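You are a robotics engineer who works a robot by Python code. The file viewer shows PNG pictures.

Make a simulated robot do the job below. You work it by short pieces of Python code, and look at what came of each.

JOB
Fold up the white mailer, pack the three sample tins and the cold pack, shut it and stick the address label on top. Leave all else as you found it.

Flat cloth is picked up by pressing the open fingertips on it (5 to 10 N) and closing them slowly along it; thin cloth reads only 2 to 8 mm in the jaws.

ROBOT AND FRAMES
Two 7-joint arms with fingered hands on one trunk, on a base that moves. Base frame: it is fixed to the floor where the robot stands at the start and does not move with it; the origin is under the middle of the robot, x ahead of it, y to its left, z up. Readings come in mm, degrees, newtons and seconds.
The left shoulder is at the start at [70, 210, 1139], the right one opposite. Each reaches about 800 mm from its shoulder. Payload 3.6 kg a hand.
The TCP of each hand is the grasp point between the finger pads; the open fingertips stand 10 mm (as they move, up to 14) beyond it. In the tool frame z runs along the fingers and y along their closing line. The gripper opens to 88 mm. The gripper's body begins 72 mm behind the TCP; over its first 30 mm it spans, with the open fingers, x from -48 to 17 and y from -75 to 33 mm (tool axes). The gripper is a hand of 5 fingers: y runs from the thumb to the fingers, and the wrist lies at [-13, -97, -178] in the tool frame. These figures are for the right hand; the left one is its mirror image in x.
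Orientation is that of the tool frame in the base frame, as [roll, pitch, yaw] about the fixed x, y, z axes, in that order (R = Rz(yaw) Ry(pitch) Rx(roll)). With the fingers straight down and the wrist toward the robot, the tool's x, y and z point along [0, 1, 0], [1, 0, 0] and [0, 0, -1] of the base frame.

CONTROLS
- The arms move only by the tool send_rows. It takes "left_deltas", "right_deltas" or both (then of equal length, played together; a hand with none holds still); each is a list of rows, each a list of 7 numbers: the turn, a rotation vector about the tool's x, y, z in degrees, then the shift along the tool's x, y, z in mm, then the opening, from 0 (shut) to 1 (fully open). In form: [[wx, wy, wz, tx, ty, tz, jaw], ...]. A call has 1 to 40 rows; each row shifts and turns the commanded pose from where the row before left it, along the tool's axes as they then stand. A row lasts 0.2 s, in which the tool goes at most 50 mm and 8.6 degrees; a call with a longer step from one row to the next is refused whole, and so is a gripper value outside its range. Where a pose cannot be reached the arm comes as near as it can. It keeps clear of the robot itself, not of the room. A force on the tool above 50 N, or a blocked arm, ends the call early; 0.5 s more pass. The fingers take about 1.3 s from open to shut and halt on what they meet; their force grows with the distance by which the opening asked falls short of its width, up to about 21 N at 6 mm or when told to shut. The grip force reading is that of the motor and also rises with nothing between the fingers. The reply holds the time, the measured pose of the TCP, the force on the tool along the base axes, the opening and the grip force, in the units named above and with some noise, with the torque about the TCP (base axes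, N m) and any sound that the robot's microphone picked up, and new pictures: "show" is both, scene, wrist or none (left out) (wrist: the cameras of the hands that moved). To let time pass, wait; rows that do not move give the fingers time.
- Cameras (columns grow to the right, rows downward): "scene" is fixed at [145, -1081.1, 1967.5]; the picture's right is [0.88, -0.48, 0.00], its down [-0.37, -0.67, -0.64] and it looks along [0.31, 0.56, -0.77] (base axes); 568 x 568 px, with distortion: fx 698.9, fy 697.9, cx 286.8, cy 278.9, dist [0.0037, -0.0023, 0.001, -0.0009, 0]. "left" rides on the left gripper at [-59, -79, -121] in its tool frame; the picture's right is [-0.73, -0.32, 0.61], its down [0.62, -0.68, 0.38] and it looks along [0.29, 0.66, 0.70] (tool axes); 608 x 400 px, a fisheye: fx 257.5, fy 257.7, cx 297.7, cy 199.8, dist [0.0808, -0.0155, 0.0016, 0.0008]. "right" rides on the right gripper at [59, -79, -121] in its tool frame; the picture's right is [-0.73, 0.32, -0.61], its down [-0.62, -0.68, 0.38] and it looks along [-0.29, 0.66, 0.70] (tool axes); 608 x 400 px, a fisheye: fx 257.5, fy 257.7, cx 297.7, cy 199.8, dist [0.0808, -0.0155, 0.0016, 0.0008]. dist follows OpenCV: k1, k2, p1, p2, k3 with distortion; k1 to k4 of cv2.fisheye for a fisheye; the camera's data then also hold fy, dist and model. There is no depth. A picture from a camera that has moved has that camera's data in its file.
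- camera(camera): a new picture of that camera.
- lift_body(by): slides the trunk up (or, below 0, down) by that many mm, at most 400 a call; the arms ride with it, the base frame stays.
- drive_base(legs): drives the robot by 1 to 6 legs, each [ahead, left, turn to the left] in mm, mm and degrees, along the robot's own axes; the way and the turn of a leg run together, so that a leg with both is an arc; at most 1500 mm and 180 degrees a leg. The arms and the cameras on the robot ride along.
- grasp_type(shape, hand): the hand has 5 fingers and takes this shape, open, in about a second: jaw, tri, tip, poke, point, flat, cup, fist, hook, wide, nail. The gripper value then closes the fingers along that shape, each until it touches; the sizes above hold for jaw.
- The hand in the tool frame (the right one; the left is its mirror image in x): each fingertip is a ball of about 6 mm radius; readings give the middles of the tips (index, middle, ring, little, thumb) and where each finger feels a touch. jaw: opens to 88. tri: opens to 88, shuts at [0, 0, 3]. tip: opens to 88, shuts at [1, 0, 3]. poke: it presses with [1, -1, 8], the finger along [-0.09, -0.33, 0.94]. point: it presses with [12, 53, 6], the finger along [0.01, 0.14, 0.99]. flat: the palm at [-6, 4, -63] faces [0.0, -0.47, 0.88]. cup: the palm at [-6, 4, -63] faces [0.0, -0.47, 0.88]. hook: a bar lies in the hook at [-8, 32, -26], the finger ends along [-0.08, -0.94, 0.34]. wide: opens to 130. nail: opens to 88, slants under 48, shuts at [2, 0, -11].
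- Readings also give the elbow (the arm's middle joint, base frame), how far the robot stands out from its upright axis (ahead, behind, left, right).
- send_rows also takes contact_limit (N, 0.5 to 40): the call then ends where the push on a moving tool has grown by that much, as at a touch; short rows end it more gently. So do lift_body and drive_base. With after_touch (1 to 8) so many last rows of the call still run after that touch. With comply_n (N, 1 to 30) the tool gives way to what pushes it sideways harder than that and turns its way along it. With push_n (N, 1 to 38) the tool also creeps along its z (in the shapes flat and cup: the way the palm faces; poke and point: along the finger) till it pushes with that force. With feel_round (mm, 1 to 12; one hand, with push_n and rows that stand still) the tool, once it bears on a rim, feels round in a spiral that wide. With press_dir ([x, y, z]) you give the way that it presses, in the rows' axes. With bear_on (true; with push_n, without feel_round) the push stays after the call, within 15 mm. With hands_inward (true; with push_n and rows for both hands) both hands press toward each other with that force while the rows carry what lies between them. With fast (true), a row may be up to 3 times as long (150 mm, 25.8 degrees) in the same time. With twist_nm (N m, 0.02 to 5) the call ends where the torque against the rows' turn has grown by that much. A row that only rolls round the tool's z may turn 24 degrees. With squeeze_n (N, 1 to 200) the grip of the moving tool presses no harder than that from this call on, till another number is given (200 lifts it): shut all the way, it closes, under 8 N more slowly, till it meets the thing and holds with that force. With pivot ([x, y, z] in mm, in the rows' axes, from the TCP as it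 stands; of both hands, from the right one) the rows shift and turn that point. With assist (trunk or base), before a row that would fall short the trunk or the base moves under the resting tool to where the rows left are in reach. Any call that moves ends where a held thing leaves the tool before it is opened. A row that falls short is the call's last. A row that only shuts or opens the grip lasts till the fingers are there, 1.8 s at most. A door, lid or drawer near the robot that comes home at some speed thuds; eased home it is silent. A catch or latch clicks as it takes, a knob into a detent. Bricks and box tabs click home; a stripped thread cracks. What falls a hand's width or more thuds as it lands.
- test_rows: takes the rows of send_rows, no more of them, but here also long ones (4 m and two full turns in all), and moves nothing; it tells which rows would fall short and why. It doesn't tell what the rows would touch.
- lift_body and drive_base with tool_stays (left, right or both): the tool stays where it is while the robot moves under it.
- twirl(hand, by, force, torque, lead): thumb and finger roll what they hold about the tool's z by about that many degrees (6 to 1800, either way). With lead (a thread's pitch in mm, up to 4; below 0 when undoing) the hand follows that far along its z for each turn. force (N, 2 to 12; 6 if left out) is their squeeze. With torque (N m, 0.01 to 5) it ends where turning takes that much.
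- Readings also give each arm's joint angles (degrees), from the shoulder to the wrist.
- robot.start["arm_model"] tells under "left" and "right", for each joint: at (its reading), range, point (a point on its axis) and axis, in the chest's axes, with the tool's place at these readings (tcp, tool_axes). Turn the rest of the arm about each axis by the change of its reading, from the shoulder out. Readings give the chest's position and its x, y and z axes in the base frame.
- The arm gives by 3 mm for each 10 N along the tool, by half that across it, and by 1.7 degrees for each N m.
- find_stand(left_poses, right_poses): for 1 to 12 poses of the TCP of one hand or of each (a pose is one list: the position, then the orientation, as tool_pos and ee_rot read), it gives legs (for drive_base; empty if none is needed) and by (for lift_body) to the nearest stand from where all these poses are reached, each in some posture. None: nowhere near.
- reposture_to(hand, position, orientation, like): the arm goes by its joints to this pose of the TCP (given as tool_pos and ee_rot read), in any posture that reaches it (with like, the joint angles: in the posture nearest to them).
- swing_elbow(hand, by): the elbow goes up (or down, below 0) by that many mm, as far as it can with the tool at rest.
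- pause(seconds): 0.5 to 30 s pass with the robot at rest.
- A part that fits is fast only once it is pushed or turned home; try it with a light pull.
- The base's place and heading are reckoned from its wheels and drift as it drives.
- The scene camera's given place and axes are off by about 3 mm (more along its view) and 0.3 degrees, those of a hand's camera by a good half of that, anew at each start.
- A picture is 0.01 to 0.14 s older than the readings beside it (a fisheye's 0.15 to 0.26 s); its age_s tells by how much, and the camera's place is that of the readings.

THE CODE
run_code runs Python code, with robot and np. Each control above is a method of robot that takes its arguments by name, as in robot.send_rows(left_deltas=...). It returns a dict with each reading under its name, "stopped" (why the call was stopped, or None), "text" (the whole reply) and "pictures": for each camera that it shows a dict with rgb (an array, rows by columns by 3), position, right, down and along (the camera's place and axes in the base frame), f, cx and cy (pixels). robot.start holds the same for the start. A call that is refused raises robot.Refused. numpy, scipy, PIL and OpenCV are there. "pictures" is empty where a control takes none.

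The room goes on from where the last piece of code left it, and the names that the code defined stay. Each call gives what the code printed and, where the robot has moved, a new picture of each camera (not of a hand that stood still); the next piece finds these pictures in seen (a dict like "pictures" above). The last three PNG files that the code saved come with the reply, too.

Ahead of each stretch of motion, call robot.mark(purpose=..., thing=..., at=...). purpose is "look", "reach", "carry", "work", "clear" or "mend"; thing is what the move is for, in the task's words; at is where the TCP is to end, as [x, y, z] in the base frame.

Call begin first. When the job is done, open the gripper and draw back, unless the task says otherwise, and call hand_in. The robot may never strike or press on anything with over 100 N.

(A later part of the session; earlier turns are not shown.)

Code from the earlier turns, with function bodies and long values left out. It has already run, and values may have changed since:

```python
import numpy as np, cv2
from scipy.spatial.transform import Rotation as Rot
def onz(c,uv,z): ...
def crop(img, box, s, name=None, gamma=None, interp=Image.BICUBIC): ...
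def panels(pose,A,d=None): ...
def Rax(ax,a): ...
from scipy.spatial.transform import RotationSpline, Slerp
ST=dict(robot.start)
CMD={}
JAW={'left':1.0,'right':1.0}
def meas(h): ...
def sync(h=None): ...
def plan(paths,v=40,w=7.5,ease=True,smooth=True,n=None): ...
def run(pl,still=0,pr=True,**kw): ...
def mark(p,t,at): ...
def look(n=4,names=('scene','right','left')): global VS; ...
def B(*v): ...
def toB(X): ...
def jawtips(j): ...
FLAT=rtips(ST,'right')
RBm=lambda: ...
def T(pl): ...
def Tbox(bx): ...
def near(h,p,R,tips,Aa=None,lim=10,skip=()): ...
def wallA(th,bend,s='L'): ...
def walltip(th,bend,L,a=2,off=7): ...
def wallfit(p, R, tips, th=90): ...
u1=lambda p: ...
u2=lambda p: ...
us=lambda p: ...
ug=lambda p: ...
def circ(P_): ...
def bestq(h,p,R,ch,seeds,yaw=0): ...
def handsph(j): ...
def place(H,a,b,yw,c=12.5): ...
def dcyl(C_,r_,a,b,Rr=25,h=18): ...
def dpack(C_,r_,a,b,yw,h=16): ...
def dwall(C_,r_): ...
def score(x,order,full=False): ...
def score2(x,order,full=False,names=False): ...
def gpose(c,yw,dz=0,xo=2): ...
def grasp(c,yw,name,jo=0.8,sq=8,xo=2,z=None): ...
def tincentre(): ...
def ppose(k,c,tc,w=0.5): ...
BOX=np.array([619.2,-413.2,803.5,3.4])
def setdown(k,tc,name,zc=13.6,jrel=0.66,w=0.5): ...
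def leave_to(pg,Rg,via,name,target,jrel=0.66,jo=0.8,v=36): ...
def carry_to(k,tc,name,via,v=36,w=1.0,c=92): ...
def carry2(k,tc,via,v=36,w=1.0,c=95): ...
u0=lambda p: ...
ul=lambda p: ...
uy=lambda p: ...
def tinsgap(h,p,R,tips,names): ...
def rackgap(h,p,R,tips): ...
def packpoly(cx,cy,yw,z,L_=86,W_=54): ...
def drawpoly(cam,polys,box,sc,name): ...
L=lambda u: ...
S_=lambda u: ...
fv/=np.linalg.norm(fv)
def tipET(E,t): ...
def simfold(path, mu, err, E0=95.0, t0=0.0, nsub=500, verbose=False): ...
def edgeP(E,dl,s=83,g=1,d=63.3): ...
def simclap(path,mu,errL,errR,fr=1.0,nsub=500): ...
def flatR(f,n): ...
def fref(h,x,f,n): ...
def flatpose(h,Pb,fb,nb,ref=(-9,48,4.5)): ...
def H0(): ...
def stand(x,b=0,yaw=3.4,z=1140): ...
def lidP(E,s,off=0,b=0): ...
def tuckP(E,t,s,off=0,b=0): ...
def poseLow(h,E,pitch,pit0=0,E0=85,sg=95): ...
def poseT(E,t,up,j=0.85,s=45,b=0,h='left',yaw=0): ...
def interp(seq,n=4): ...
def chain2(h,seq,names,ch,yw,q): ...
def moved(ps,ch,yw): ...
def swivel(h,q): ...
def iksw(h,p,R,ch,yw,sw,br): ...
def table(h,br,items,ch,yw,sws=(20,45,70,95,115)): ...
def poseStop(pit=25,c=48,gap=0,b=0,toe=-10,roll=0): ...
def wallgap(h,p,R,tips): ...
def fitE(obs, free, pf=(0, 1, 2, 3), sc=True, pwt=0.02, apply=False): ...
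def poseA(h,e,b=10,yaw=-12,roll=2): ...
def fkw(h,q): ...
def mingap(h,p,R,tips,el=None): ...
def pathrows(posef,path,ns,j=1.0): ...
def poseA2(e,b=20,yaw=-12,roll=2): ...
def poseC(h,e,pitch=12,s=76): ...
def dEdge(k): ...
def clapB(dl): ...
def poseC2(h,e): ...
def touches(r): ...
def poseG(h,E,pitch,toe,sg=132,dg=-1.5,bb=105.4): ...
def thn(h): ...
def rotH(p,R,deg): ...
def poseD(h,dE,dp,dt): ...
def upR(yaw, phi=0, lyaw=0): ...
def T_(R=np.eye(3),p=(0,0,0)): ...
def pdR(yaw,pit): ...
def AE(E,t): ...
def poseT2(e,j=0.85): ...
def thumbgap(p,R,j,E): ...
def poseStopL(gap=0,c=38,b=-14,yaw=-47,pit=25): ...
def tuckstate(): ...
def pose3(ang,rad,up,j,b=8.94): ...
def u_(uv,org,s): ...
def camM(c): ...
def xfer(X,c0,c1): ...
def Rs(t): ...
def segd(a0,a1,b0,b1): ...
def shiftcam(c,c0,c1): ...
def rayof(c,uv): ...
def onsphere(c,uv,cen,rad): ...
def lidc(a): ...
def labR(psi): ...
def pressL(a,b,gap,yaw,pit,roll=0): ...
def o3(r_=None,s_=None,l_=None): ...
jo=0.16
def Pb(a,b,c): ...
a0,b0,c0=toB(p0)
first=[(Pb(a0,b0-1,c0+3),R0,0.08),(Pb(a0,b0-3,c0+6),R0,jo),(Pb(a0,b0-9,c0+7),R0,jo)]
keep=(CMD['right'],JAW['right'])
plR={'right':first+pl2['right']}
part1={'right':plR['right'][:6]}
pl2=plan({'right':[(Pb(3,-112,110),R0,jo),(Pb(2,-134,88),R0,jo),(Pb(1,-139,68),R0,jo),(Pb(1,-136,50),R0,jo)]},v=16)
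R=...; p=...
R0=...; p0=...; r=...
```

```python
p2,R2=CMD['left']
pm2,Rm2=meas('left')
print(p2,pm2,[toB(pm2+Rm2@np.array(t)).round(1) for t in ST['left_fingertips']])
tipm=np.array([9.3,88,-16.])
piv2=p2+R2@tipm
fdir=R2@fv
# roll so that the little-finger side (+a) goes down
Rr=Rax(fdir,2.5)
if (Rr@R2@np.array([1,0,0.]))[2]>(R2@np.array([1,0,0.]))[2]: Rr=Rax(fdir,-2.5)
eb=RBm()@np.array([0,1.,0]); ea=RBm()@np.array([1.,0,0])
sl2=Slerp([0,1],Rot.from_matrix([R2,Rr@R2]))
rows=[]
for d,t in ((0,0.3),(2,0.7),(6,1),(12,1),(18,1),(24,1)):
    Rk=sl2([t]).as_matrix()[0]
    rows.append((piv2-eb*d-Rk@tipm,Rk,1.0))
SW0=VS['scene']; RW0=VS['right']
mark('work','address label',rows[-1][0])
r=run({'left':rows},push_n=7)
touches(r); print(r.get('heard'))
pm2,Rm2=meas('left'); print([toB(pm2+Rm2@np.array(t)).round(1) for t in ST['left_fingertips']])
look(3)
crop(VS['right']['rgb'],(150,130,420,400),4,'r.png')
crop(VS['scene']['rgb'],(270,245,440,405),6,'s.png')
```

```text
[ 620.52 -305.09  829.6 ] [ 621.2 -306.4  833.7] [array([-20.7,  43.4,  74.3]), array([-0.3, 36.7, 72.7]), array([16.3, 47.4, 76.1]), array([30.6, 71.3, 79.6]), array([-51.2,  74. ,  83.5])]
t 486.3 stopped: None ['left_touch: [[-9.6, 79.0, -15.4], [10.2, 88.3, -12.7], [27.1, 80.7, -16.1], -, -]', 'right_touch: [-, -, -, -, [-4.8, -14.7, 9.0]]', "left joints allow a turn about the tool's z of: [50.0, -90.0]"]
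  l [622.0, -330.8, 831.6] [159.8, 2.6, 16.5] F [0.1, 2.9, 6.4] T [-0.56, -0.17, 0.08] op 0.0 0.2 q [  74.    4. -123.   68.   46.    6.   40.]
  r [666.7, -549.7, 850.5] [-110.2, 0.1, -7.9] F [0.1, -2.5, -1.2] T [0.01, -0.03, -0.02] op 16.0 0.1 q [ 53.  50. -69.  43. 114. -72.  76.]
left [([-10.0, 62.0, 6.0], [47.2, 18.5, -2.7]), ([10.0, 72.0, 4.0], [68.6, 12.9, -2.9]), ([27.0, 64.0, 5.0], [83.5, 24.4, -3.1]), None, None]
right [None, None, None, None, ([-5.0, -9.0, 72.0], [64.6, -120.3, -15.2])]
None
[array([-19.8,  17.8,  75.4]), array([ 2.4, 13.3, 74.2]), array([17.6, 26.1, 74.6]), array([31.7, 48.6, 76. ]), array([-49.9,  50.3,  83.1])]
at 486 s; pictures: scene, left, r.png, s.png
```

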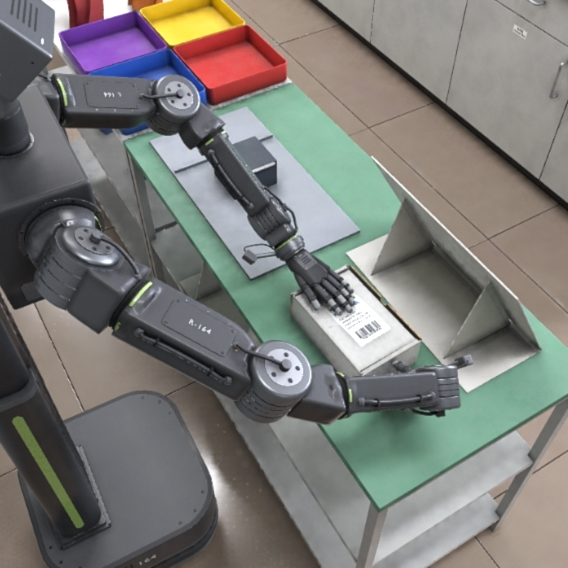

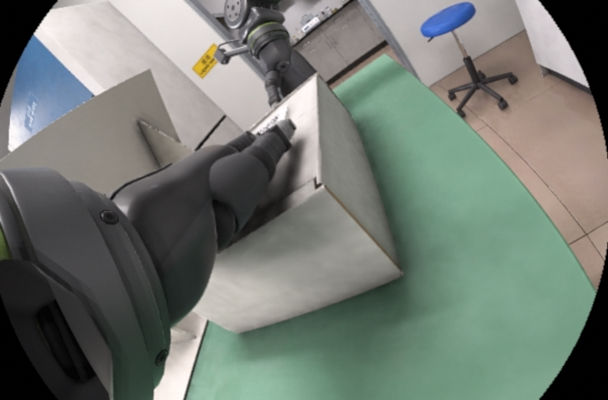

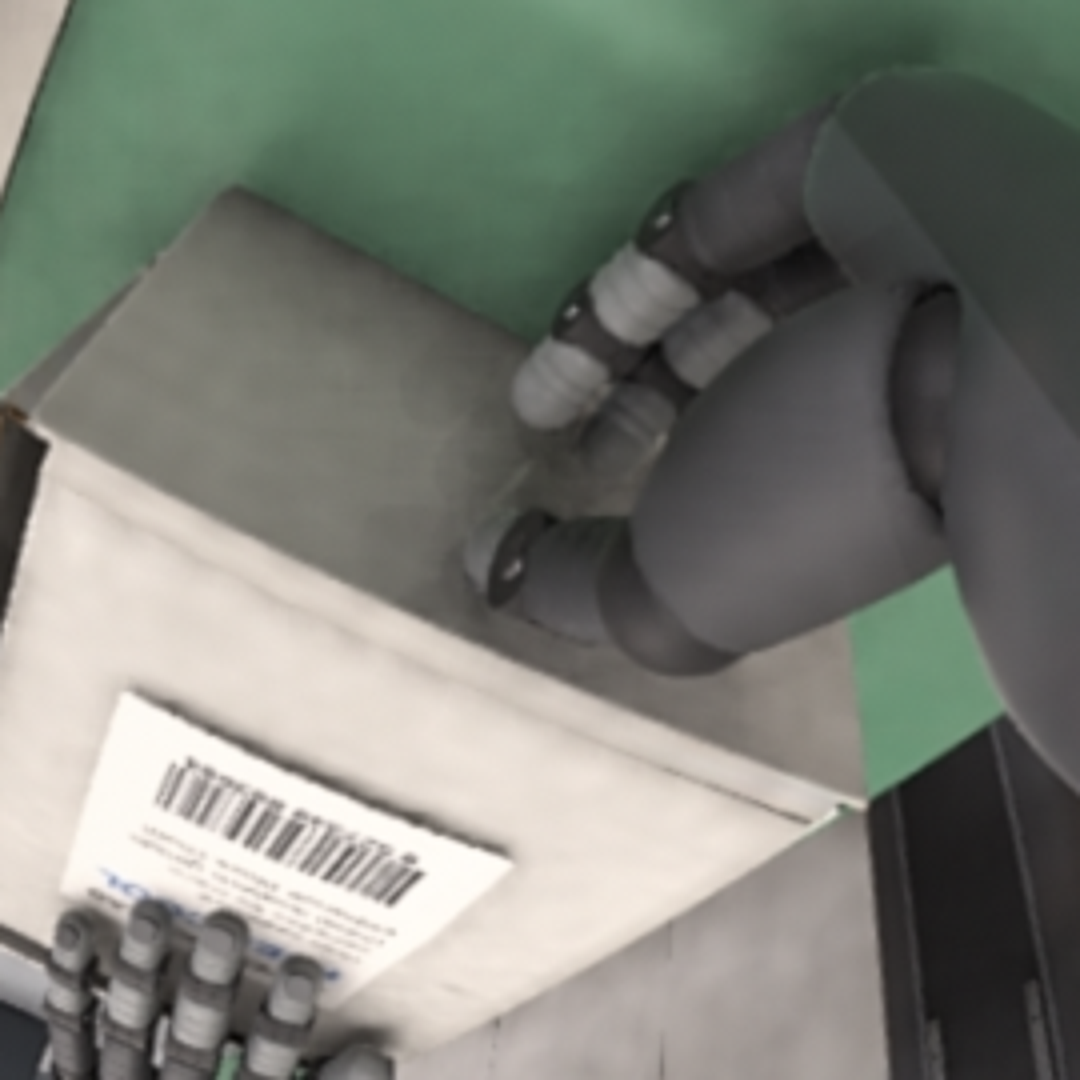

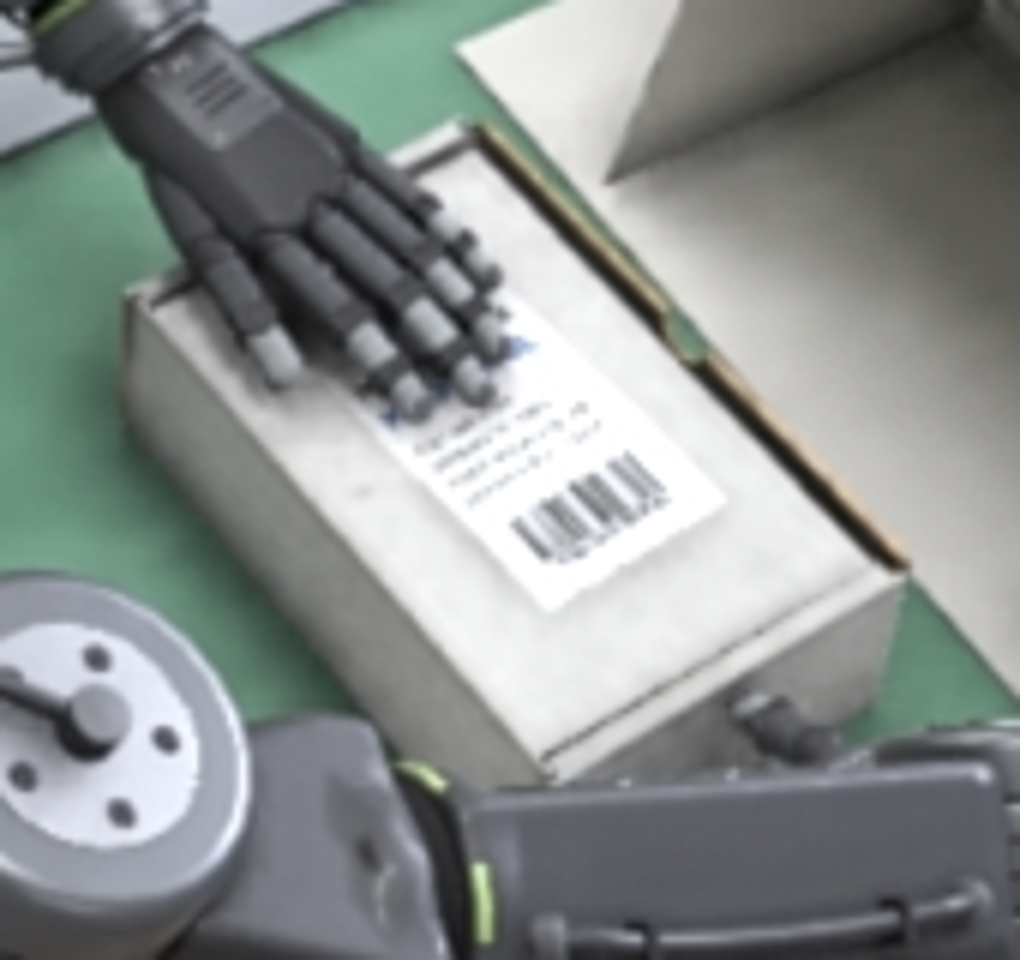

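```python
p2,R2=CMD['left']
piv2=p2+R2@tipm
Rr2=Rax(R2@fv,1.0)
if (Rr2@R2@np.array([1,0,0.]))[2]>(R2@np.array([1,0,0.]))[2]: Rr2=Rax(R2@fv,-1.0)
R3=Rr2@R2
ds=[3,9,17,25,33,41,49,57,65,73,81,88,94,98,100]
rows=[(piv2-eb*d-ea*min(4,d*0.12)-R3@tipm,R3,1.0) for d in ds]
print(near('left',*rows[-1][:2],FLAT,AE(-3,90),lim=8))
if T({'left':rows}):
    mark('work','address label',rows[-1][0])
    r=run({'left':rows},push_n=9)
    touches(r); print(r.get('heard'))
    pm2,Rm2=meas('left'); print([toB(pm2+Rm2@np.array(t)).round(1) for t in ST['left_fingertips']])
    look(3)
    crop(VS['right']['rgb'],(130,130,400,400),4,'r.png')
    crop(VS['scene']['rgb'],(270,245,440,405),6,'s.png')
```

```text
['lid-t1 -2']
test 15 rows: every row is in reach
left fingertips at the last pose, as now bent (base frame): [[636.0, -499.0, 875.0], [658.0, -502.0, 872.0], [673.0, -489.0, 872.0], [685.0, -465.0, 874.0], [603.0, -469.0, 883.0]]
t 490.0 stopped: None ['left_touch: [-, [9.3, 87.6, -14.0], [27.8, 81.3, -16.9], -, -]', 'right_touch: [-, -, -, -, [-4.9, -14.7, 9.9]]', "left joints allow a turn about the tool's z of: [0.0, -10.0]"]
  l [629.6, -431.9, 830.3] [158.6, 3.4, 17.1] F [-0.3, 8.7, 11.9] T [-1.19, -0.54, 0.24] op 80.5 0.1 q [  72.  -20. -138.   40.   50.   15.   58.]
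  r [666.1, -549.3, 852.0] [-110.3, 0.1, -7.9] F [1.2, -3.6, -1.6] T [-0.02, 0.0, 0.01] op 14.9 0.0 q [ 54.  50. -69.  43. 114. -72.  76.]
left [None, ([9.0, 71.0, 4.0], [67.3, -86.2, -1.8]), ([28.0, 64.0, 4.0], [84.0, -75.6, -2.5]), None, None]
right [None, None, None, None, ([-5.0, -8.0, 73.0], [64.1, -119.0, -14.1])]
None
[array([-19.8, -81.6,  77.1]), array([  0.7, -87.5,  74.5]), array([ 17.8, -74.6,  72.6]), array([ 30.9, -50.2,  76.6]), array([-50.4, -50.1,  82.9])]
at 490 s; pictures: scene, left, r.png, s.png
```

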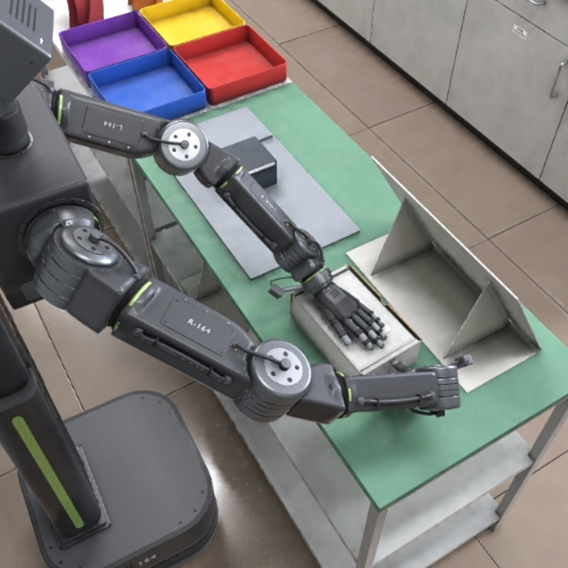

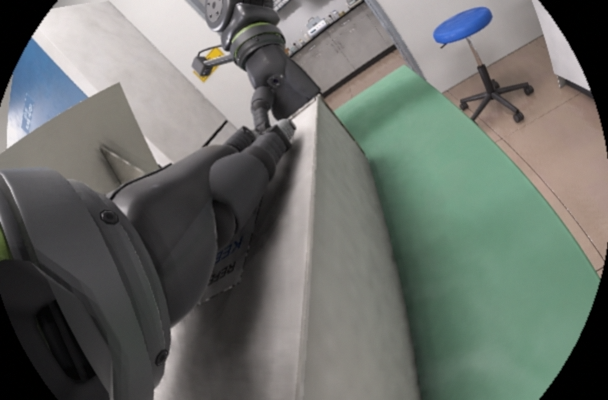

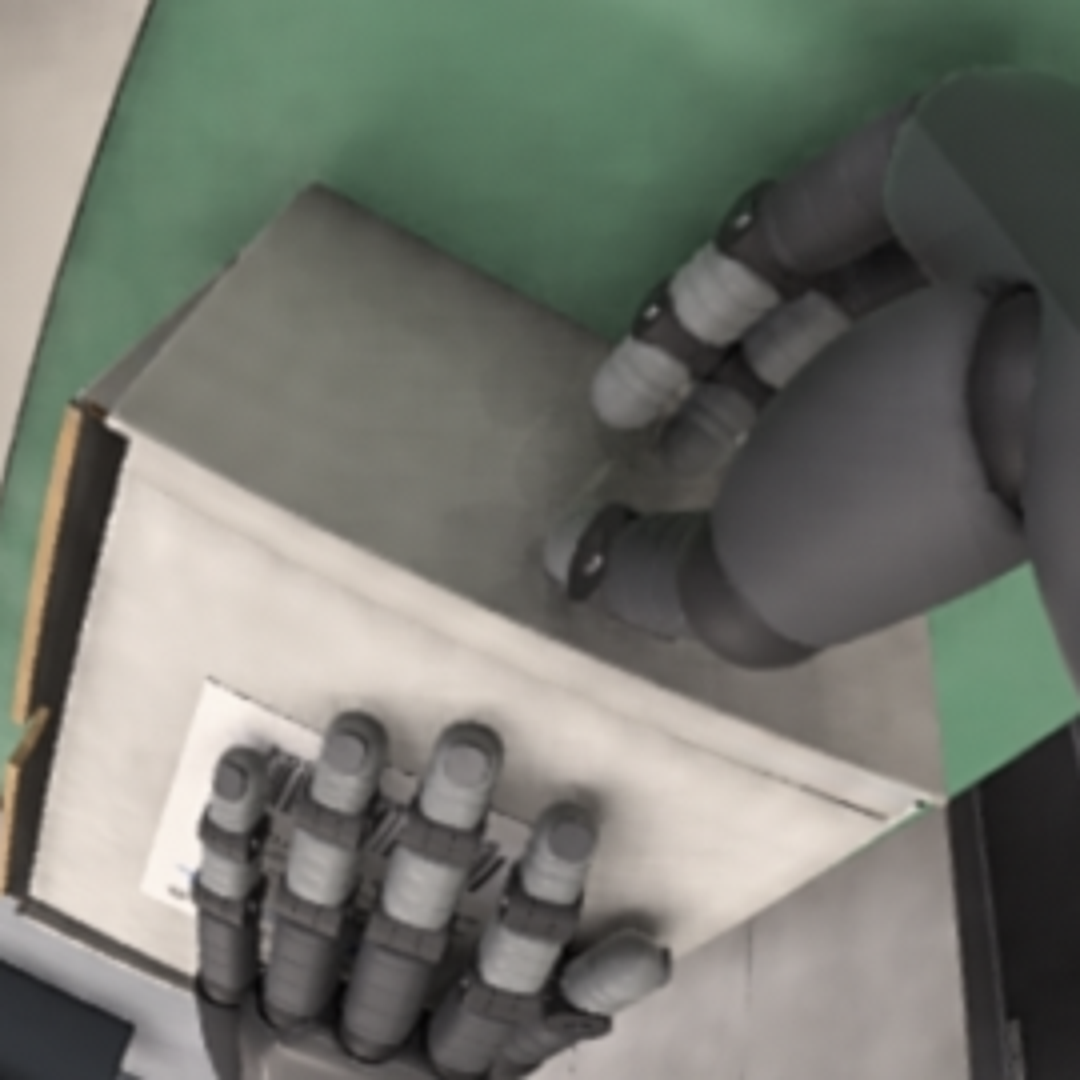

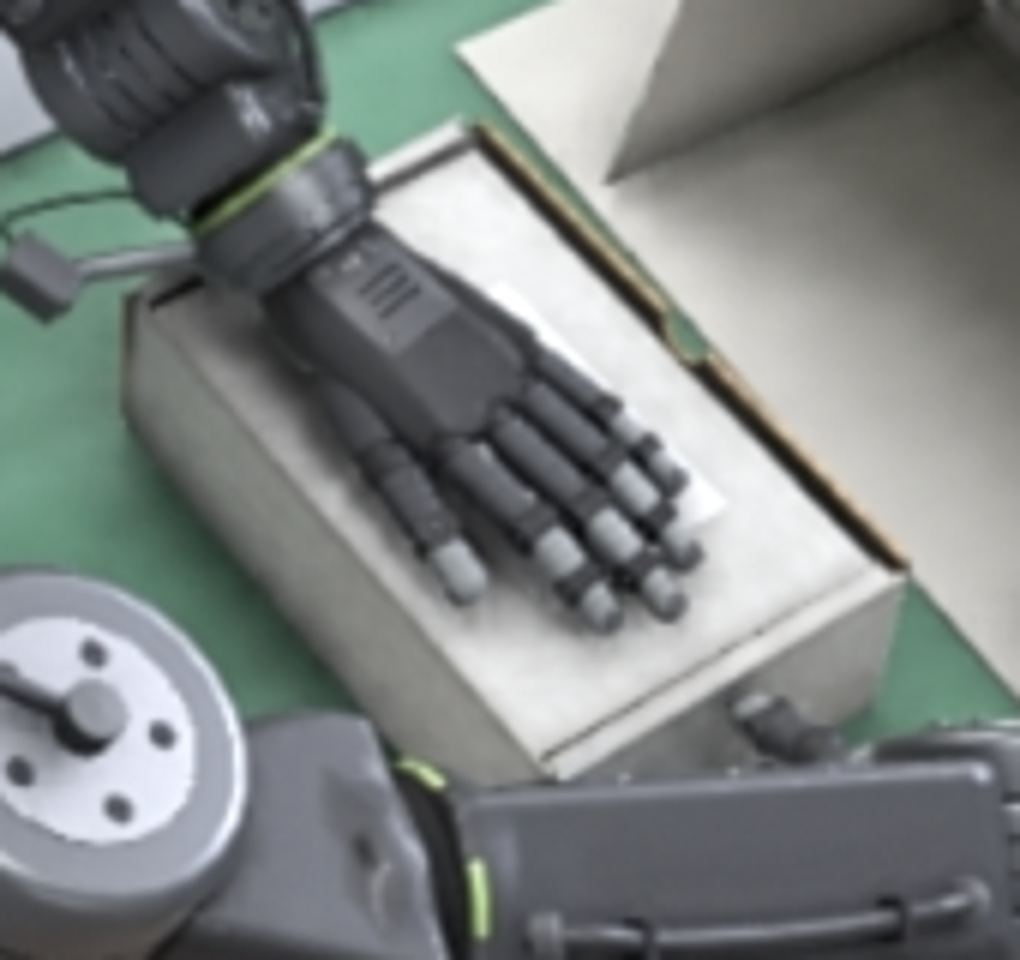

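```python
tipsL=np.array([[-10.2,80.3,-21.0],[9.3,88.7,-15.9],[27.5,81.1,-18.8],[45.1,60.5,-27.2],[-33.9,48.3,-39.8]])
def RLp(pit,roll,yaw=-74):
    R=pdR(yaw,pit); f_=R@fv
    Rr=Rax(f_,roll)
    if ((Rr@R@np.array([1,0,0.]))[2]>(R@np.array([1,0,0.]))[2])==(roll>0): Rr=Rax(f_,-roll)
    return Rr@R
def gaps(R):
    t=(RBm().T@(R@tipsL.T)).T
    g=t[:,2]+0.06*t[:,0]-np.array([0,0,0,0,1.5]); return np.round(g-g.min(),1),np.round(t[:,0]-t[1,0]),np.round(t[:,1]-t[1,1])
for pit,roll in ((10,0),(10,2.5),(10,3.5),(10,6.5),(11,7),(10,-2),(12,-3),(13,-5),(10,-4),(14,-7)):
    print(pit,roll,*gaps(RLp(pit,roll)))
# label corners now
for nm,uv in (('far_end',(207,678)),('far_top',(142,886))):
    print(nm,toB(onz(VS['right'],u_(uv,(130,130),4),804+68.5)))
for nm,uv in (('far_end',(727,505)),('far_top',(505,281)),('near_end',(551,612)),('near_top',(327,385))):
    print(nm,toB(onz(SW0,u_(uv,(270,245),6),804+(68.5 if 'far' in nm else 72))))
print(Rot.from_matrix(meas('left')[1]@RLp(10,3.5).T).as_rotvec(degrees=True))
```

```text
10 0 [1.  0.  1.4 3.7 5.6] [-21.   0.  16.  29. -51.] [ 6.  0. 11. 37. 37.]
10 2.5 [1.8 0.  0.6 2.2 7.5] [-21.   0.  16.  29. -51.] [ 6.  0. 12. 37. 37.]
10 3.5 [2.2 0.  0.3 1.6 8.2] [-21.   0.  16.  29. -51.] [ 6.  0. 12. 37. 36.]
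10 6.5 [ 3.8  0.7  0.   0.4 11.1] [-21.   0.  16.  29. -50.] [ 5.  0. 12. 37. 36.]
11 7 [ 4.2  0.7  0.   0.6 12.3] [-21.   0.  16.  29. -50.] [ 5.  0. 12. 37. 36.]
10 -2 [0.3 0.  2.  5.  4.1] [-21.   0.  16.  30. -51.] [ 6.  0. 11. 36. 37.]
12 -3 [0.3 0.  2.6 6.6 5. ] [-21.   0.  16.  30. -51.] [ 6.  0. 11. 36. 37.]
13 -5 [0.  0.2 3.5 8.6 4.5] [-21.   0.  16.  30. -51.] [ 6.  0. 11. 36. 37.]
10 -4 [0.  0.4 3.  6.6 3. ] [-21.   0.  16.  30. -51.] [ 6.  0. 11. 36. 37.]
14 -7 [ 0.   0.7  4.8 10.8  4.3] [-21.   0.  16.  30. -51.] [ 6.  0. 11. 35. 37.]
far_end [ 43.31 -60.18  68.5 ]
far_top [38.49 52.27 68.5 ]
far_end [ 42.85 -62.97  68.5 ]
far_top [40.11 50.2  68.5 ]
near_end [-31.   -66.06  72.  ]
near_top [-36.62  45.72  72.  ]
[-3.15 -1.    0.69]
at 490 s; pictures: none, as the robot has not moved
```

```python
def tipPose(i,a,b,gap,R): return (B(a,b,74.5-0.05*a+gap)-R@tipsL[i],R,1.0)
sync('left')
p2,R2=CMD['left']
Rfar=RLp(9.5,6)
sl2=Slerp([0,1],Rot.from_matrix([R2,Rfar]))
Rm_=lambda t: sl2([t]).as_matrix()[0]
print(toB(p2+R2@tipsL[2]))
hop=[tipPose(2,19,-73,2.5,Rm_(0.3)),tipPose(2,25,-68,5,Rm_(0.7)),tipPose(2,32,-61,4.5,Rfar),tipPose(2,36,-57,1.5,Rfar)]
if T({'left':hop}):
    mark('work','address label',hop[-1][0])
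    r=run({'left':hop})
    pm2,Rm2=meas('left'); print([toB(pm2+Rm2@np.array(t)).round(1) for t in ST['left_fingertips']])
    p2,R2=CMD['left']
    rows=[(p2+eb*d-ea*d*0.03-np.array([0,0,z]),R2,1.0) for d,z in ((0,1),(0,2),(0,2),(2,2),(7,2),(13,2),(19,2),(25,2))]
    mark('work','address label',rows[-1][0])
    r=run({'left':rows},push_n=3.5)
    touches(r)
    pm2,Rm2=meas('left'); print([toB(pm2+Rm2@np.array(t)).round(1) for t in ST['left_fingertips']])
    look(3)
    crop(VS['right']['rgb'],(130,130,400,400),4,'r.png')
    crop(VS['scene']['rgb'],(270,245,440,405),6,'s.png')
```

```text
[ 17.04 -74.8   71.68]
test 4 rows: every row is in reach
left fingertips at the last pose, as now bent (base frame): [[654.0, -479.0, 877.0], [675.0, -483.0, 873.0], [690.0, -470.0, 872.0], [702.0, -445.0, 875.0], [621.0, -450.0, 888.0]]
t 491.4 stopped: None ['left_touch: [-, [5.9, 88.6, -13.0], [26.3, 80.7, -17.4], -, -]', "left joints allow a turn about the tool's z of: [0.0, -80.0]"]
  l [638.8, -413.1, 834.7] [162.3, 5.6, 15.5] F [-2.0, -1.9, 9.9] T [-0.59, -0.47, -0.29] op 80.5 0.0 q [  76.  -21. -146.   38.   42.   21.   75.]
  r [665.6, -548.8, 851.3] [-110.4, 0.1, -7.8] F [-0.4, -0.6, -0.1] T [0.01, 0.02, 0.0] op 16.0 0.0 q [ 53.  50. -69.  43. 114. -72.  76.]
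   err left [-6.01 -2.39 -2.94] 1.8 deg
[array([ -8.5, -66.4,  76.6]), array([  8.5, -72.5,  72.4]), array([ 26.6, -60.7,  72. ]), array([ 42.8, -36.9,  75.9]), array([-38. , -34.5,  86.4])]
t 493.7 stopped: None ['left_touch: [-, [12.4, 85.9, -11.4], [27.1, 79.3, -13.6], -, -]', "left joints allow a turn about the tool's z of: [20.0, -90.0]"]
  l [639.0, -385.8, 839.7] [163.1, 6.0, 16.1] F [0.4, 0.3, 4.1] T [-0.23, -0.09, 0.02] op 80.5 0.1 q [  79.  -14. -140.   50.   42.   16.   69.]
  r [667.3, -548.7, 850.7] [-110.3, 0.1, -7.9] F [-0.6, -0.8, -0.5] T [0.06, -0.01, 0.01] op 16.2 0.1 q [ 53.  50. -69.  44. 114. -72.  77.]
left [None, ([12.0, 70.0, 7.0], [84.0, -43.2, -2.4]), ([27.0, 64.0, 8.0], [97.1, -33.6, -3.7]), None, None]
right []
[array([ -4.8, -39.7,  80.7]), array([ 18.2, -43.3,  74. ]), array([ 30.2, -32.7,  73.3]), array([46.2, -9.8, 79.8]), array([-34.5,  -8.3,  91.1])]
at 494 s; pictures: scene, left, r.png, s.png
```

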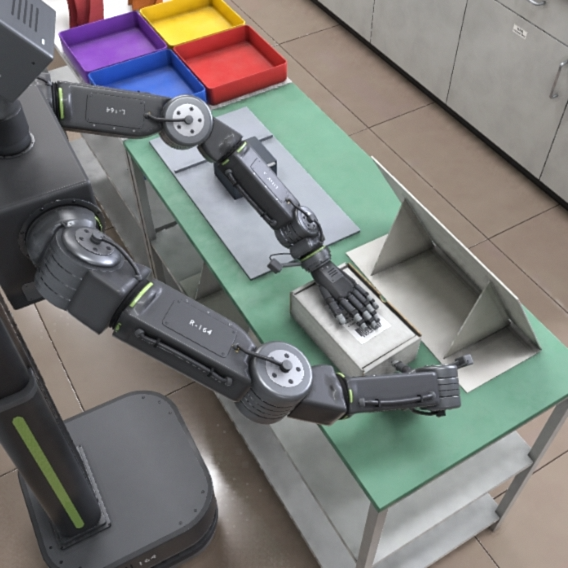

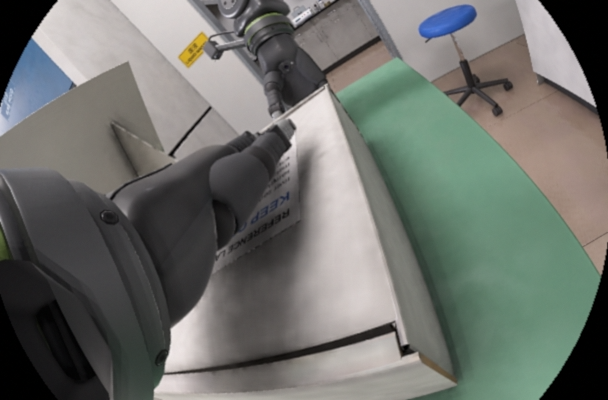

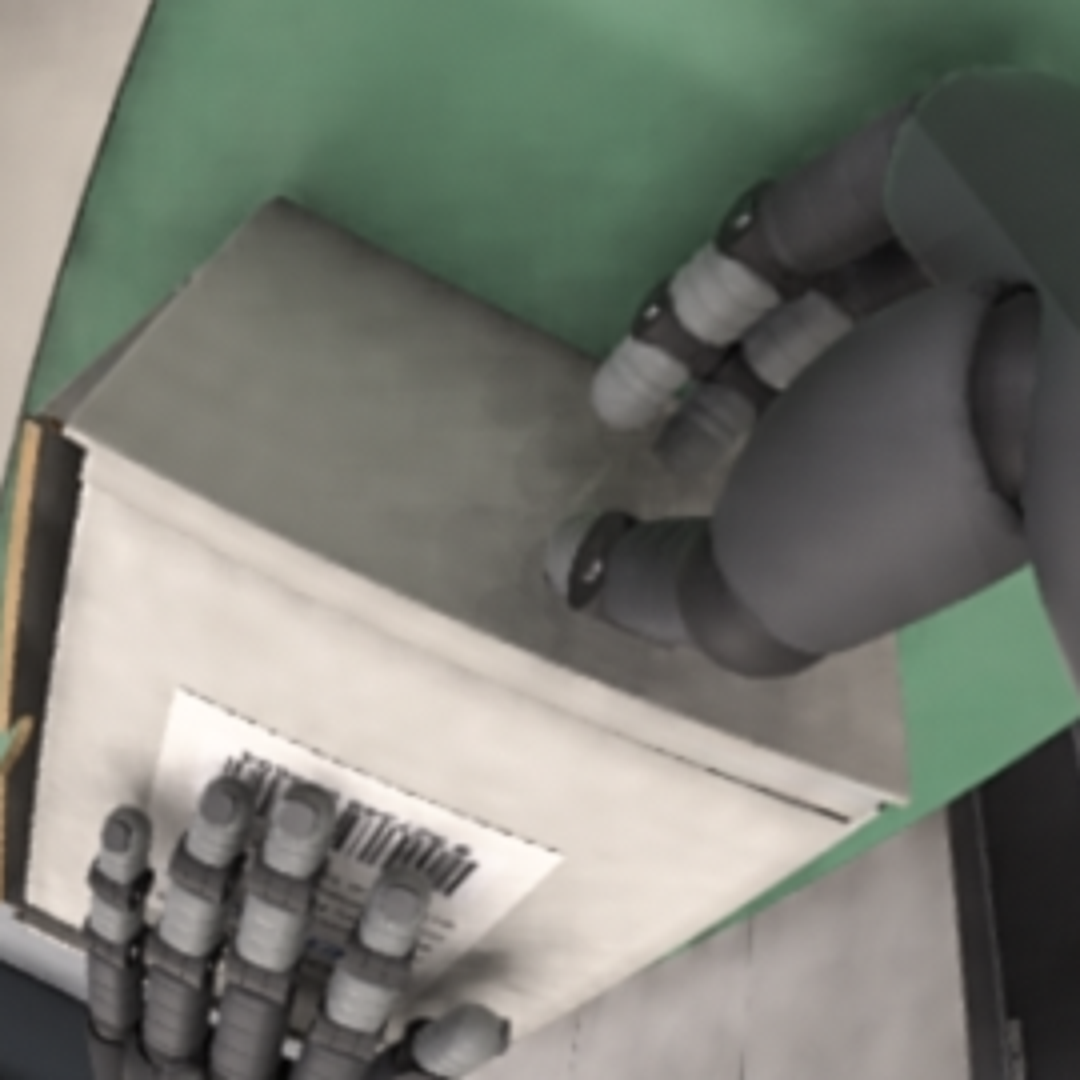

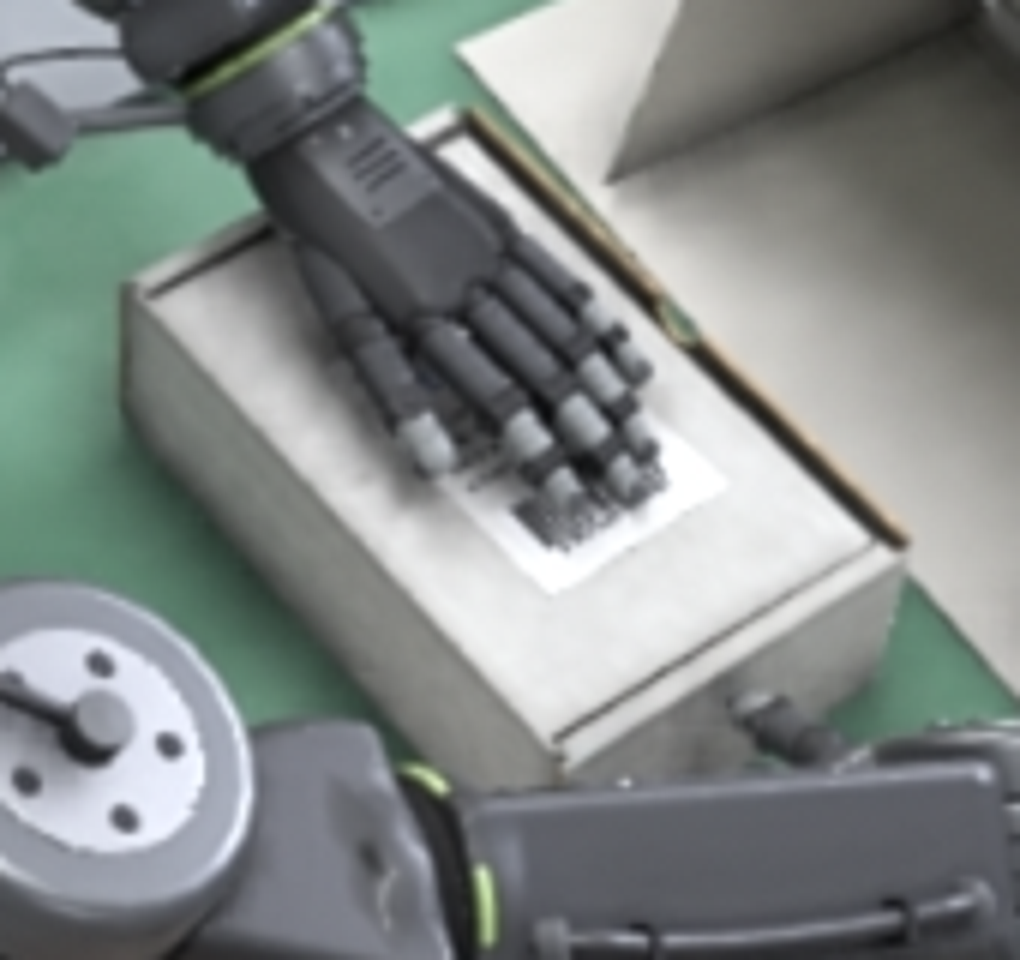

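```python
Sn=VS['scene']; Rn=VS['right']
def sB(uv,c,S_=None): return toB(onz(S_ or Sn,u_(uv,(270,245),6),804+c))
print('old', [sB(uv,c,SW0).round(1) for uv,c in (((130,295),73),((550,783),73),((908,570),72),((480,127),71))])
print('new', [sB(uv,c).round(1) for uv,c in (((128,285),73),((560,762),73),((906,548),72),((470,110),71))])
print('label new', sB((727,483),68.5), sB((555,594),72), toB(onz(Rn,u_((178,686),(130,130),4),804+68.5)), toB(onz(Rn,u_((565,855),(130,130),4),804+72)))
print('near_top left cam', toB(onz(VS['left'],(301,220),804+72)))
crop(VS['left']['rgb'],(150,80,450,400),3,'l.png')
```

```text
old [array([-69.2, 112.2,  73. ]), array([ -70.2, -116. ,   73. ]), array([  72.1, -116.2,   72. ]), array([ 73.1, 107.8,  71. ])]
new [array([-67.4, 116.1,  73. ]), array([ -63.1, -111.7,   73. ]), array([  77.2, -109.4,   72. ]), array([ 75., 116.,  71.])]
label new [ 48.4 -56.2  68.5] [-25.77 -61.36  72.  ] [ 48.76 -53.67  68.5 ] [-27.51 -60.    72.  ]
near_top left cam [-35.2   47.27  72.  ]
at 494 s; pictures: l.png
```

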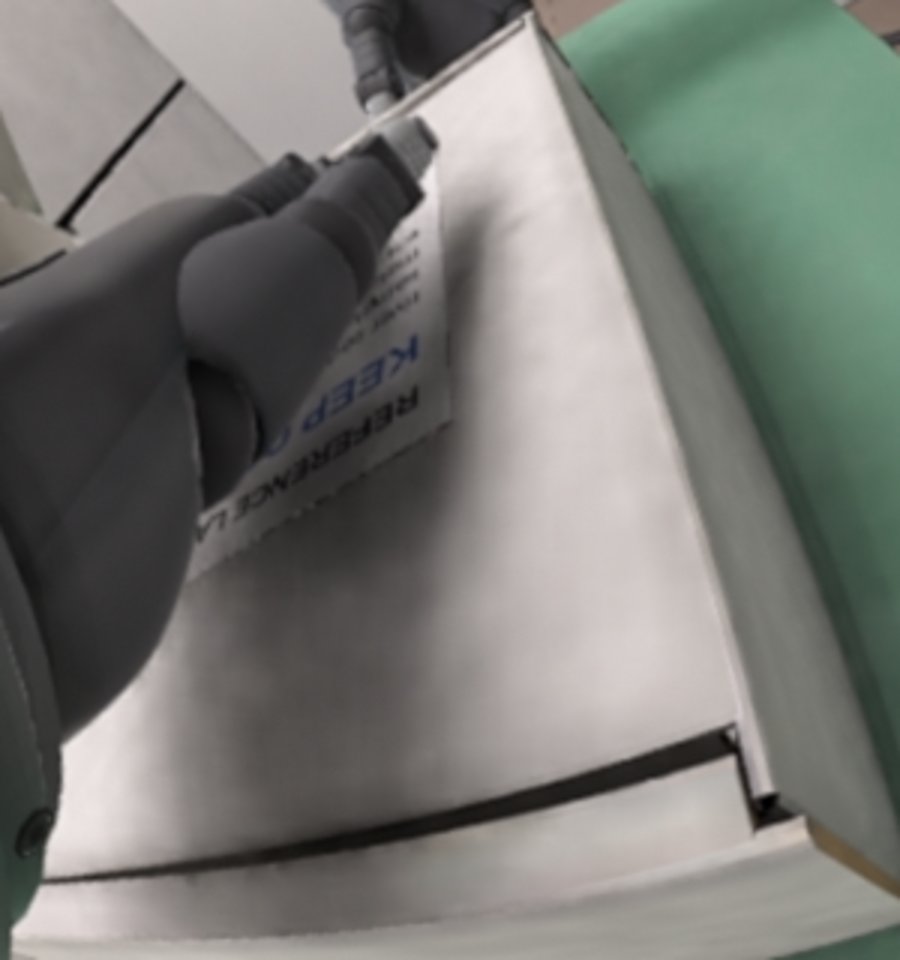

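```python
p2,R2=CMD['left']
def lowgap(p,R):
    t=np.array([toB(p+R@x) for x in tipsL]); return (t[:,2]+0.055*t[:,0]-np.array([0,0,0,0,1.5])).min()
g0=lowgap(p2,R2); ring0=toB(p2+R2@tipsL[2]); print(g0,ring0)
def onlid(i,a,b,R):
    p=B(a,b,74)-R@tipsL[i]; p=p+np.array([0,0,g0-lowgap(p,R)]); return (p,R,1.0)
Rnear=RLp(13,-6)
rows=[onlid(2,a,b,R2) for a,b in ((ring0[0]+1.5,ring0[1]+3),(36,-22),(38,-13),(38,-3),(37,7),(36,17),(35,27),(34,36),(33,43),(31,48))]
sl2=Slerp([0,1],Rot.from_matrix([R2,Rnear]))
mid_s=toB(rows[-1][0]+R2@tipsL[1]); pe=onlid(0,-28,45,Rnear); mid_e=toB(pe[0]+Rnear@tipsL[1])
for t in (0.2,0.4,0.6,0.8,1.0):
    m=mid_s+(mid_e-mid_s)*t+np.array([0,4*np.sin(np.pi*t),0]); rows.append(onlid(1,m[0],m[1],sl2([t]).as_matrix()[0]))
for b in (41,34,25,15,5,-5,-15,-25,-35,-44,-51,-56,-58):
    rows.append(onlid(0,-29.5+(44-b)*0.077,b,Rnear))
for k,(p,R,j) in enumerate(rows):
    if k%3==0 or k in (9,14): print(k,[toB(p+R@tipsL[i]).round(0) for i in (0,2)],near('left',p+np.array([0,0,1.]),R,FLAT,AE(-3.3,90),lim=6,skip=('lid',)))
plE={'left':rows}
if T(plE):
    mark('work','address label',rows[-1][0])
    r=run(plE,push_n=4.5)
    touches(r); print(r.get('heard'))
    pm2,Rm2=meas('left'); print([toB(pm2+Rm2@np.array(t)).round(1) for t in ST['left_fingertips']])
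    look(3)
    crop(VS['right']['rgb'],(130,130,400,400),4,'r.png')
    crop(VS['scene']['rgb'],(270,245,440,405),6,'s.png')
```

```text
75.89562738966308 [ 31.52 -33.62  74.16]
0 [array([ -4., -36.,  80.]), array([ 33., -31.,  74.])] []
3 [array([ 1., -9., 80.]), array([38., -3., 74.])] []
6 [array([-2., 21., 80.]), array([35., 27., 74.])] []
9 [array([-6., 42., 80.]), array([31., 48., 74.])] []
12 [array([-19.,  48.,  78.]), array([18., 53., 77.])] []
14 [array([-28.,  45.,  77.]), array([ 9., 50., 79.])] []
15 [array([-29.,  41.,  78.]), array([ 8., 46., 79.])] []
18 [array([-27.,  15.,  77.]), array([10., 20., 79.])] []
21 [array([-25., -15.,  77.]), array([ 12., -10.,  79.])] []
24 [array([-23., -44.,  77.]), array([ 15., -39.,  79.])] []
27 [array([-22., -58.,  77.]), array([ 16., -53.,  79.])] []
test 28 rows: every row is in reach
left fingertips at the last pose, as now bent (base frame): [[638.0, -475.0, 880.0], [662.0, -478.0, 878.0], [674.0, -465.0, 880.0], [687.0, -443.0, 891.0], [605.0, -446.0, 888.0]]
t 499.9 stopped: None ['left_touch: [[-10.4, 80.6, -17.8], [9.1, 88.3, -12.2], -, -, -]', "left joints allow a turn about the tool's z of: [20.0, -70.0]"]
  l [635.8, -399.7, 836.2] [163.1, -5.8, 15.2] F [0.6, 4.3, 15.1] T [-1.31, -0.21, 0.03] op 80.5 0.1 q [  76.  -12. -130.   53.   40.    3.   52.]
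  r [667.2, -547.0, 851.9] [-110.4, 0.1, -7.9] F [-0.2, 0.1, 0.2] T [-0.01, 0.0, 0.03] op 16.2 0.1 q [ 53.  50. -69.  43. 114. -72.  76.]
left [([-10.0, 63.0, 4.0], [47.2, -55.8, -1.0]), ([9.0, 72.0, 5.0], [68.2, -61.2, -2.2]), None, None, None]
right []
None
[array([-19.3, -55. ,  75.2]), array([  1.8, -60.5,  73.6]), array([ 17. , -49.9,  77.4]), array([ 31.2, -26. ,  85.8]), array([-50.1, -23.4,  80.6])]
at 500 s; pictures: scene, left, r.png, s.png
```

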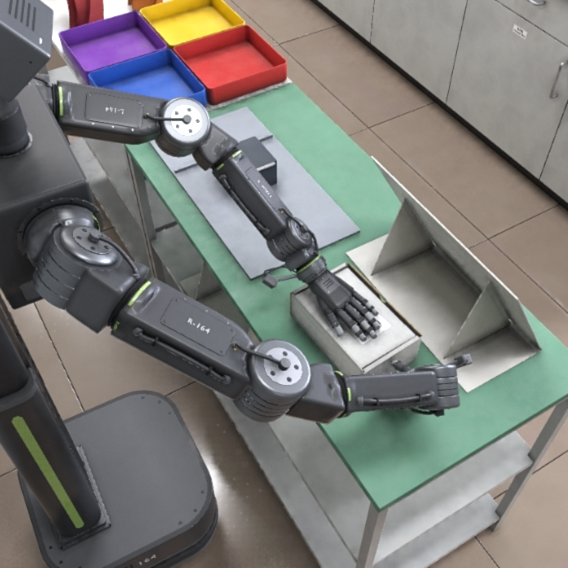

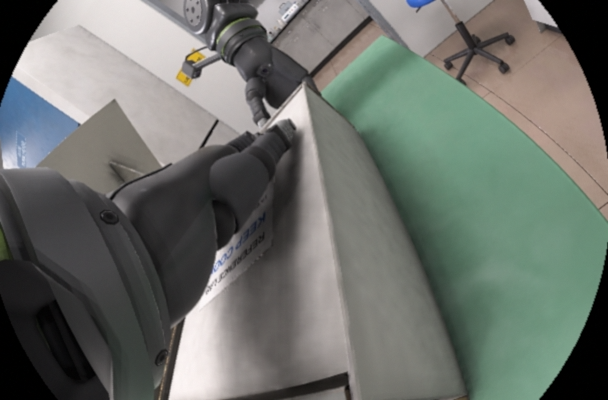

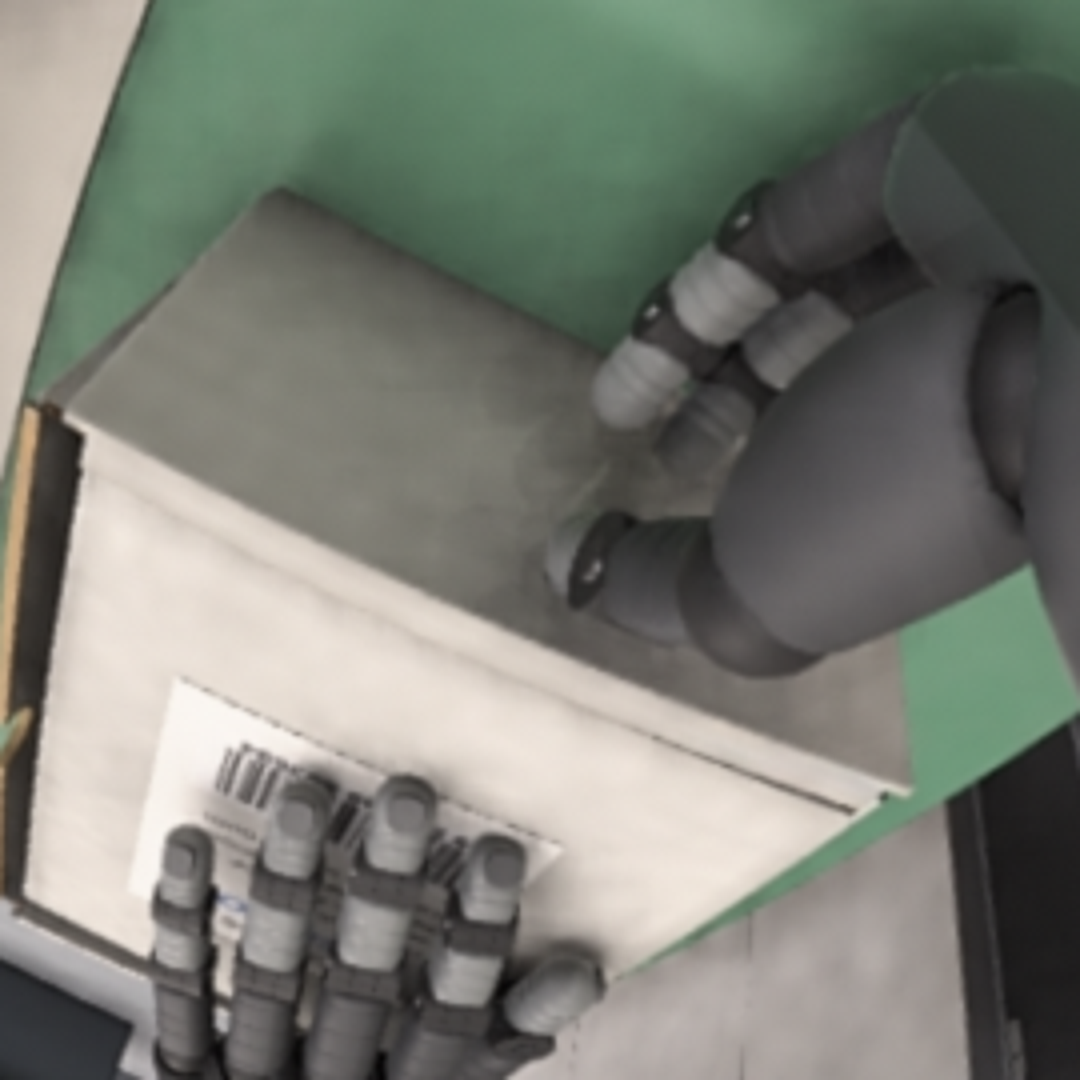

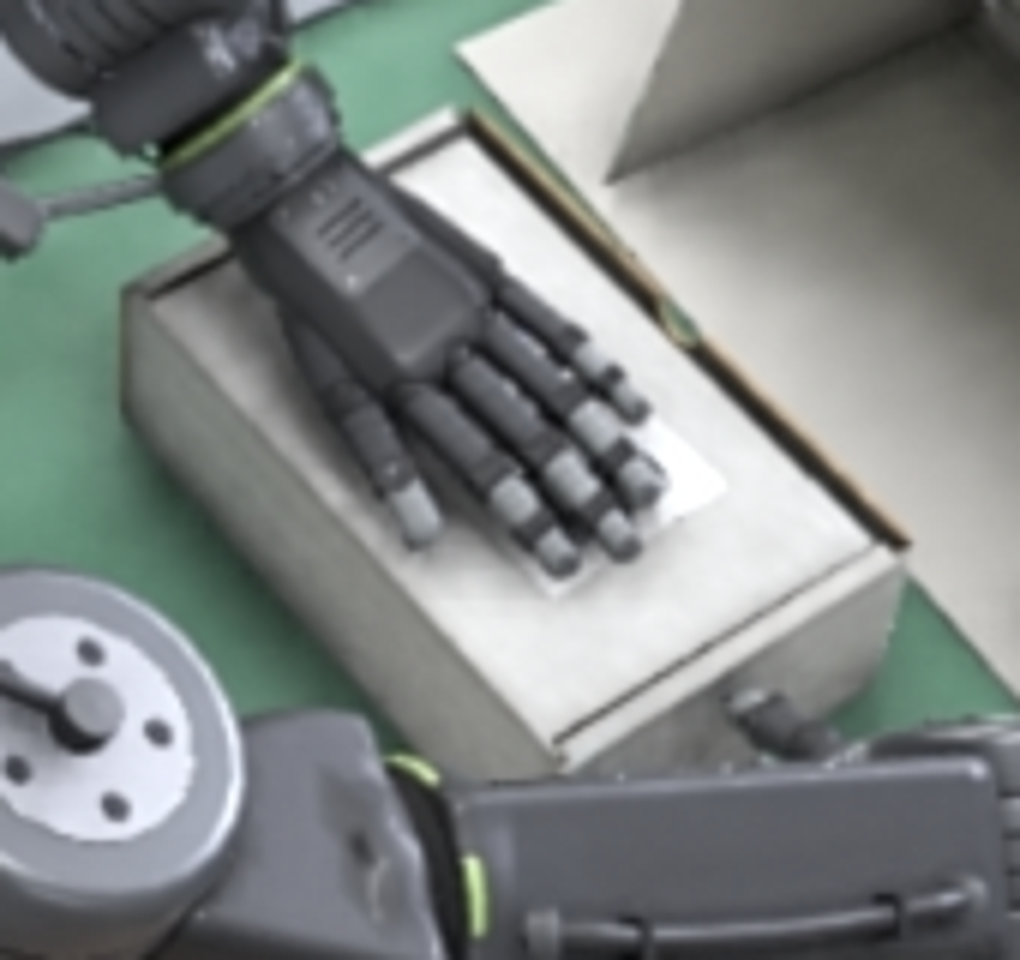

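```python
sync()
p2,R2=CMD['left']; p0,R0=CMD['right']
wl=[(p2+np.array([0,1,24.]),R2,1.0),(p2+np.array([-25,70,75.]),pdR(-70,12),1.0),(np.array([500,-140,935.]),pdR(-55,12),1.0)]
wr=[(p0+np.array([1,-16,8.]),R0,jo),(p0+np.array([-12,-45,60.]),upR(68,26,0),0.5),(np.array([560,-625,975.]),upR(52,32,0),1.0)]
plZ=plan({'left':wl,'right':wr},v=26)
for (p,R,j),(pl__,Rl__,jl) in zip(plZ['right'],plZ['left']):
    print(p.round(0),round(j,2),near('right',p,R,jawtips(j),AE(-3,90),lim=15),rackgap('right',p,R,jawtips(j)),'|',pl__.round(0),near('left',pl__,Rl__,FLAT,AE(-3,90),lim=15))
print(T(plZ))
```

```text
[ 668. -552.  854.] 0.16 ['eFR-t4 11', 'eBR-t4 13', 'oR-t4 7', 'sR-t4 10', 'iR-t4 13'] cam 114 | [ 636. -400.  845.] ['lid-t0 7']
[ 668. -562.  859.] 0.16 [] cam 113 | [ 636. -398.  864.] []
[ 667. -572.  870.] 0.24 [] cam 118 | [ 631. -383.  884.] []
[ 664. -579.  884.] 0.32 [] cam 125 | [ 624. -363.  898.] []
[ 661. -585.  897.] 0.4 [] cam 135 | [ 615. -340.  908.] []
[ 656. -591.  910.] 0.49 [] cam 148 | [ 605. -317.  914.] []
[ 649. -598.  922.] 0.57 [] cam 161 | [ 595. -295.  919.] []
[ 640. -603.  933.] 0.64 [] cam 177 | [ 583. -272.  923.] []
[ 629. -608.  943.] 0.7 [] t0 191 | [ 571. -250.  927.] []
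[ 617. -613.  951.] 0.77 [] t0 206 | [ 558. -228.  930.] []
[ 604. -617.  958.] 0.83 [] t4 222 | [ 545. -206.  932.] []
[ 590. -620.  965.] 0.89 [] t4 233 | [ 531. -184.  934.] []
[ 576. -623.  970.] 0.94 [] t4 245 | [ 516. -163.  935.] []
[ 565. -624.  974.] 0.98 [] t4 255 | [ 505. -147.  935.] []
[ 560. -625.  975.] 1.0 [] t4 260 | [ 500. -140.  935.] []
test 15 rows: every row is in reach
left fingertips at the last pose, as now bent (base frame): [[532.0, -210.0, 980.0], [553.0, -206.0, 977.0], [563.0, -189.0, 980.0], [567.0, -162.0, 987.0], [491.0, -193.0, 990.0]]
right fingertips at the last pose, as now bent (base frame): [[565.0, -634.0, 965.0], [554.0, -626.0, 960.0], [541.0, -621.0, 957.0], [526.0, -623.0, 955.0], [561.0, -618.0, 986.0]]
True
at 500 s; pictures: scene
```

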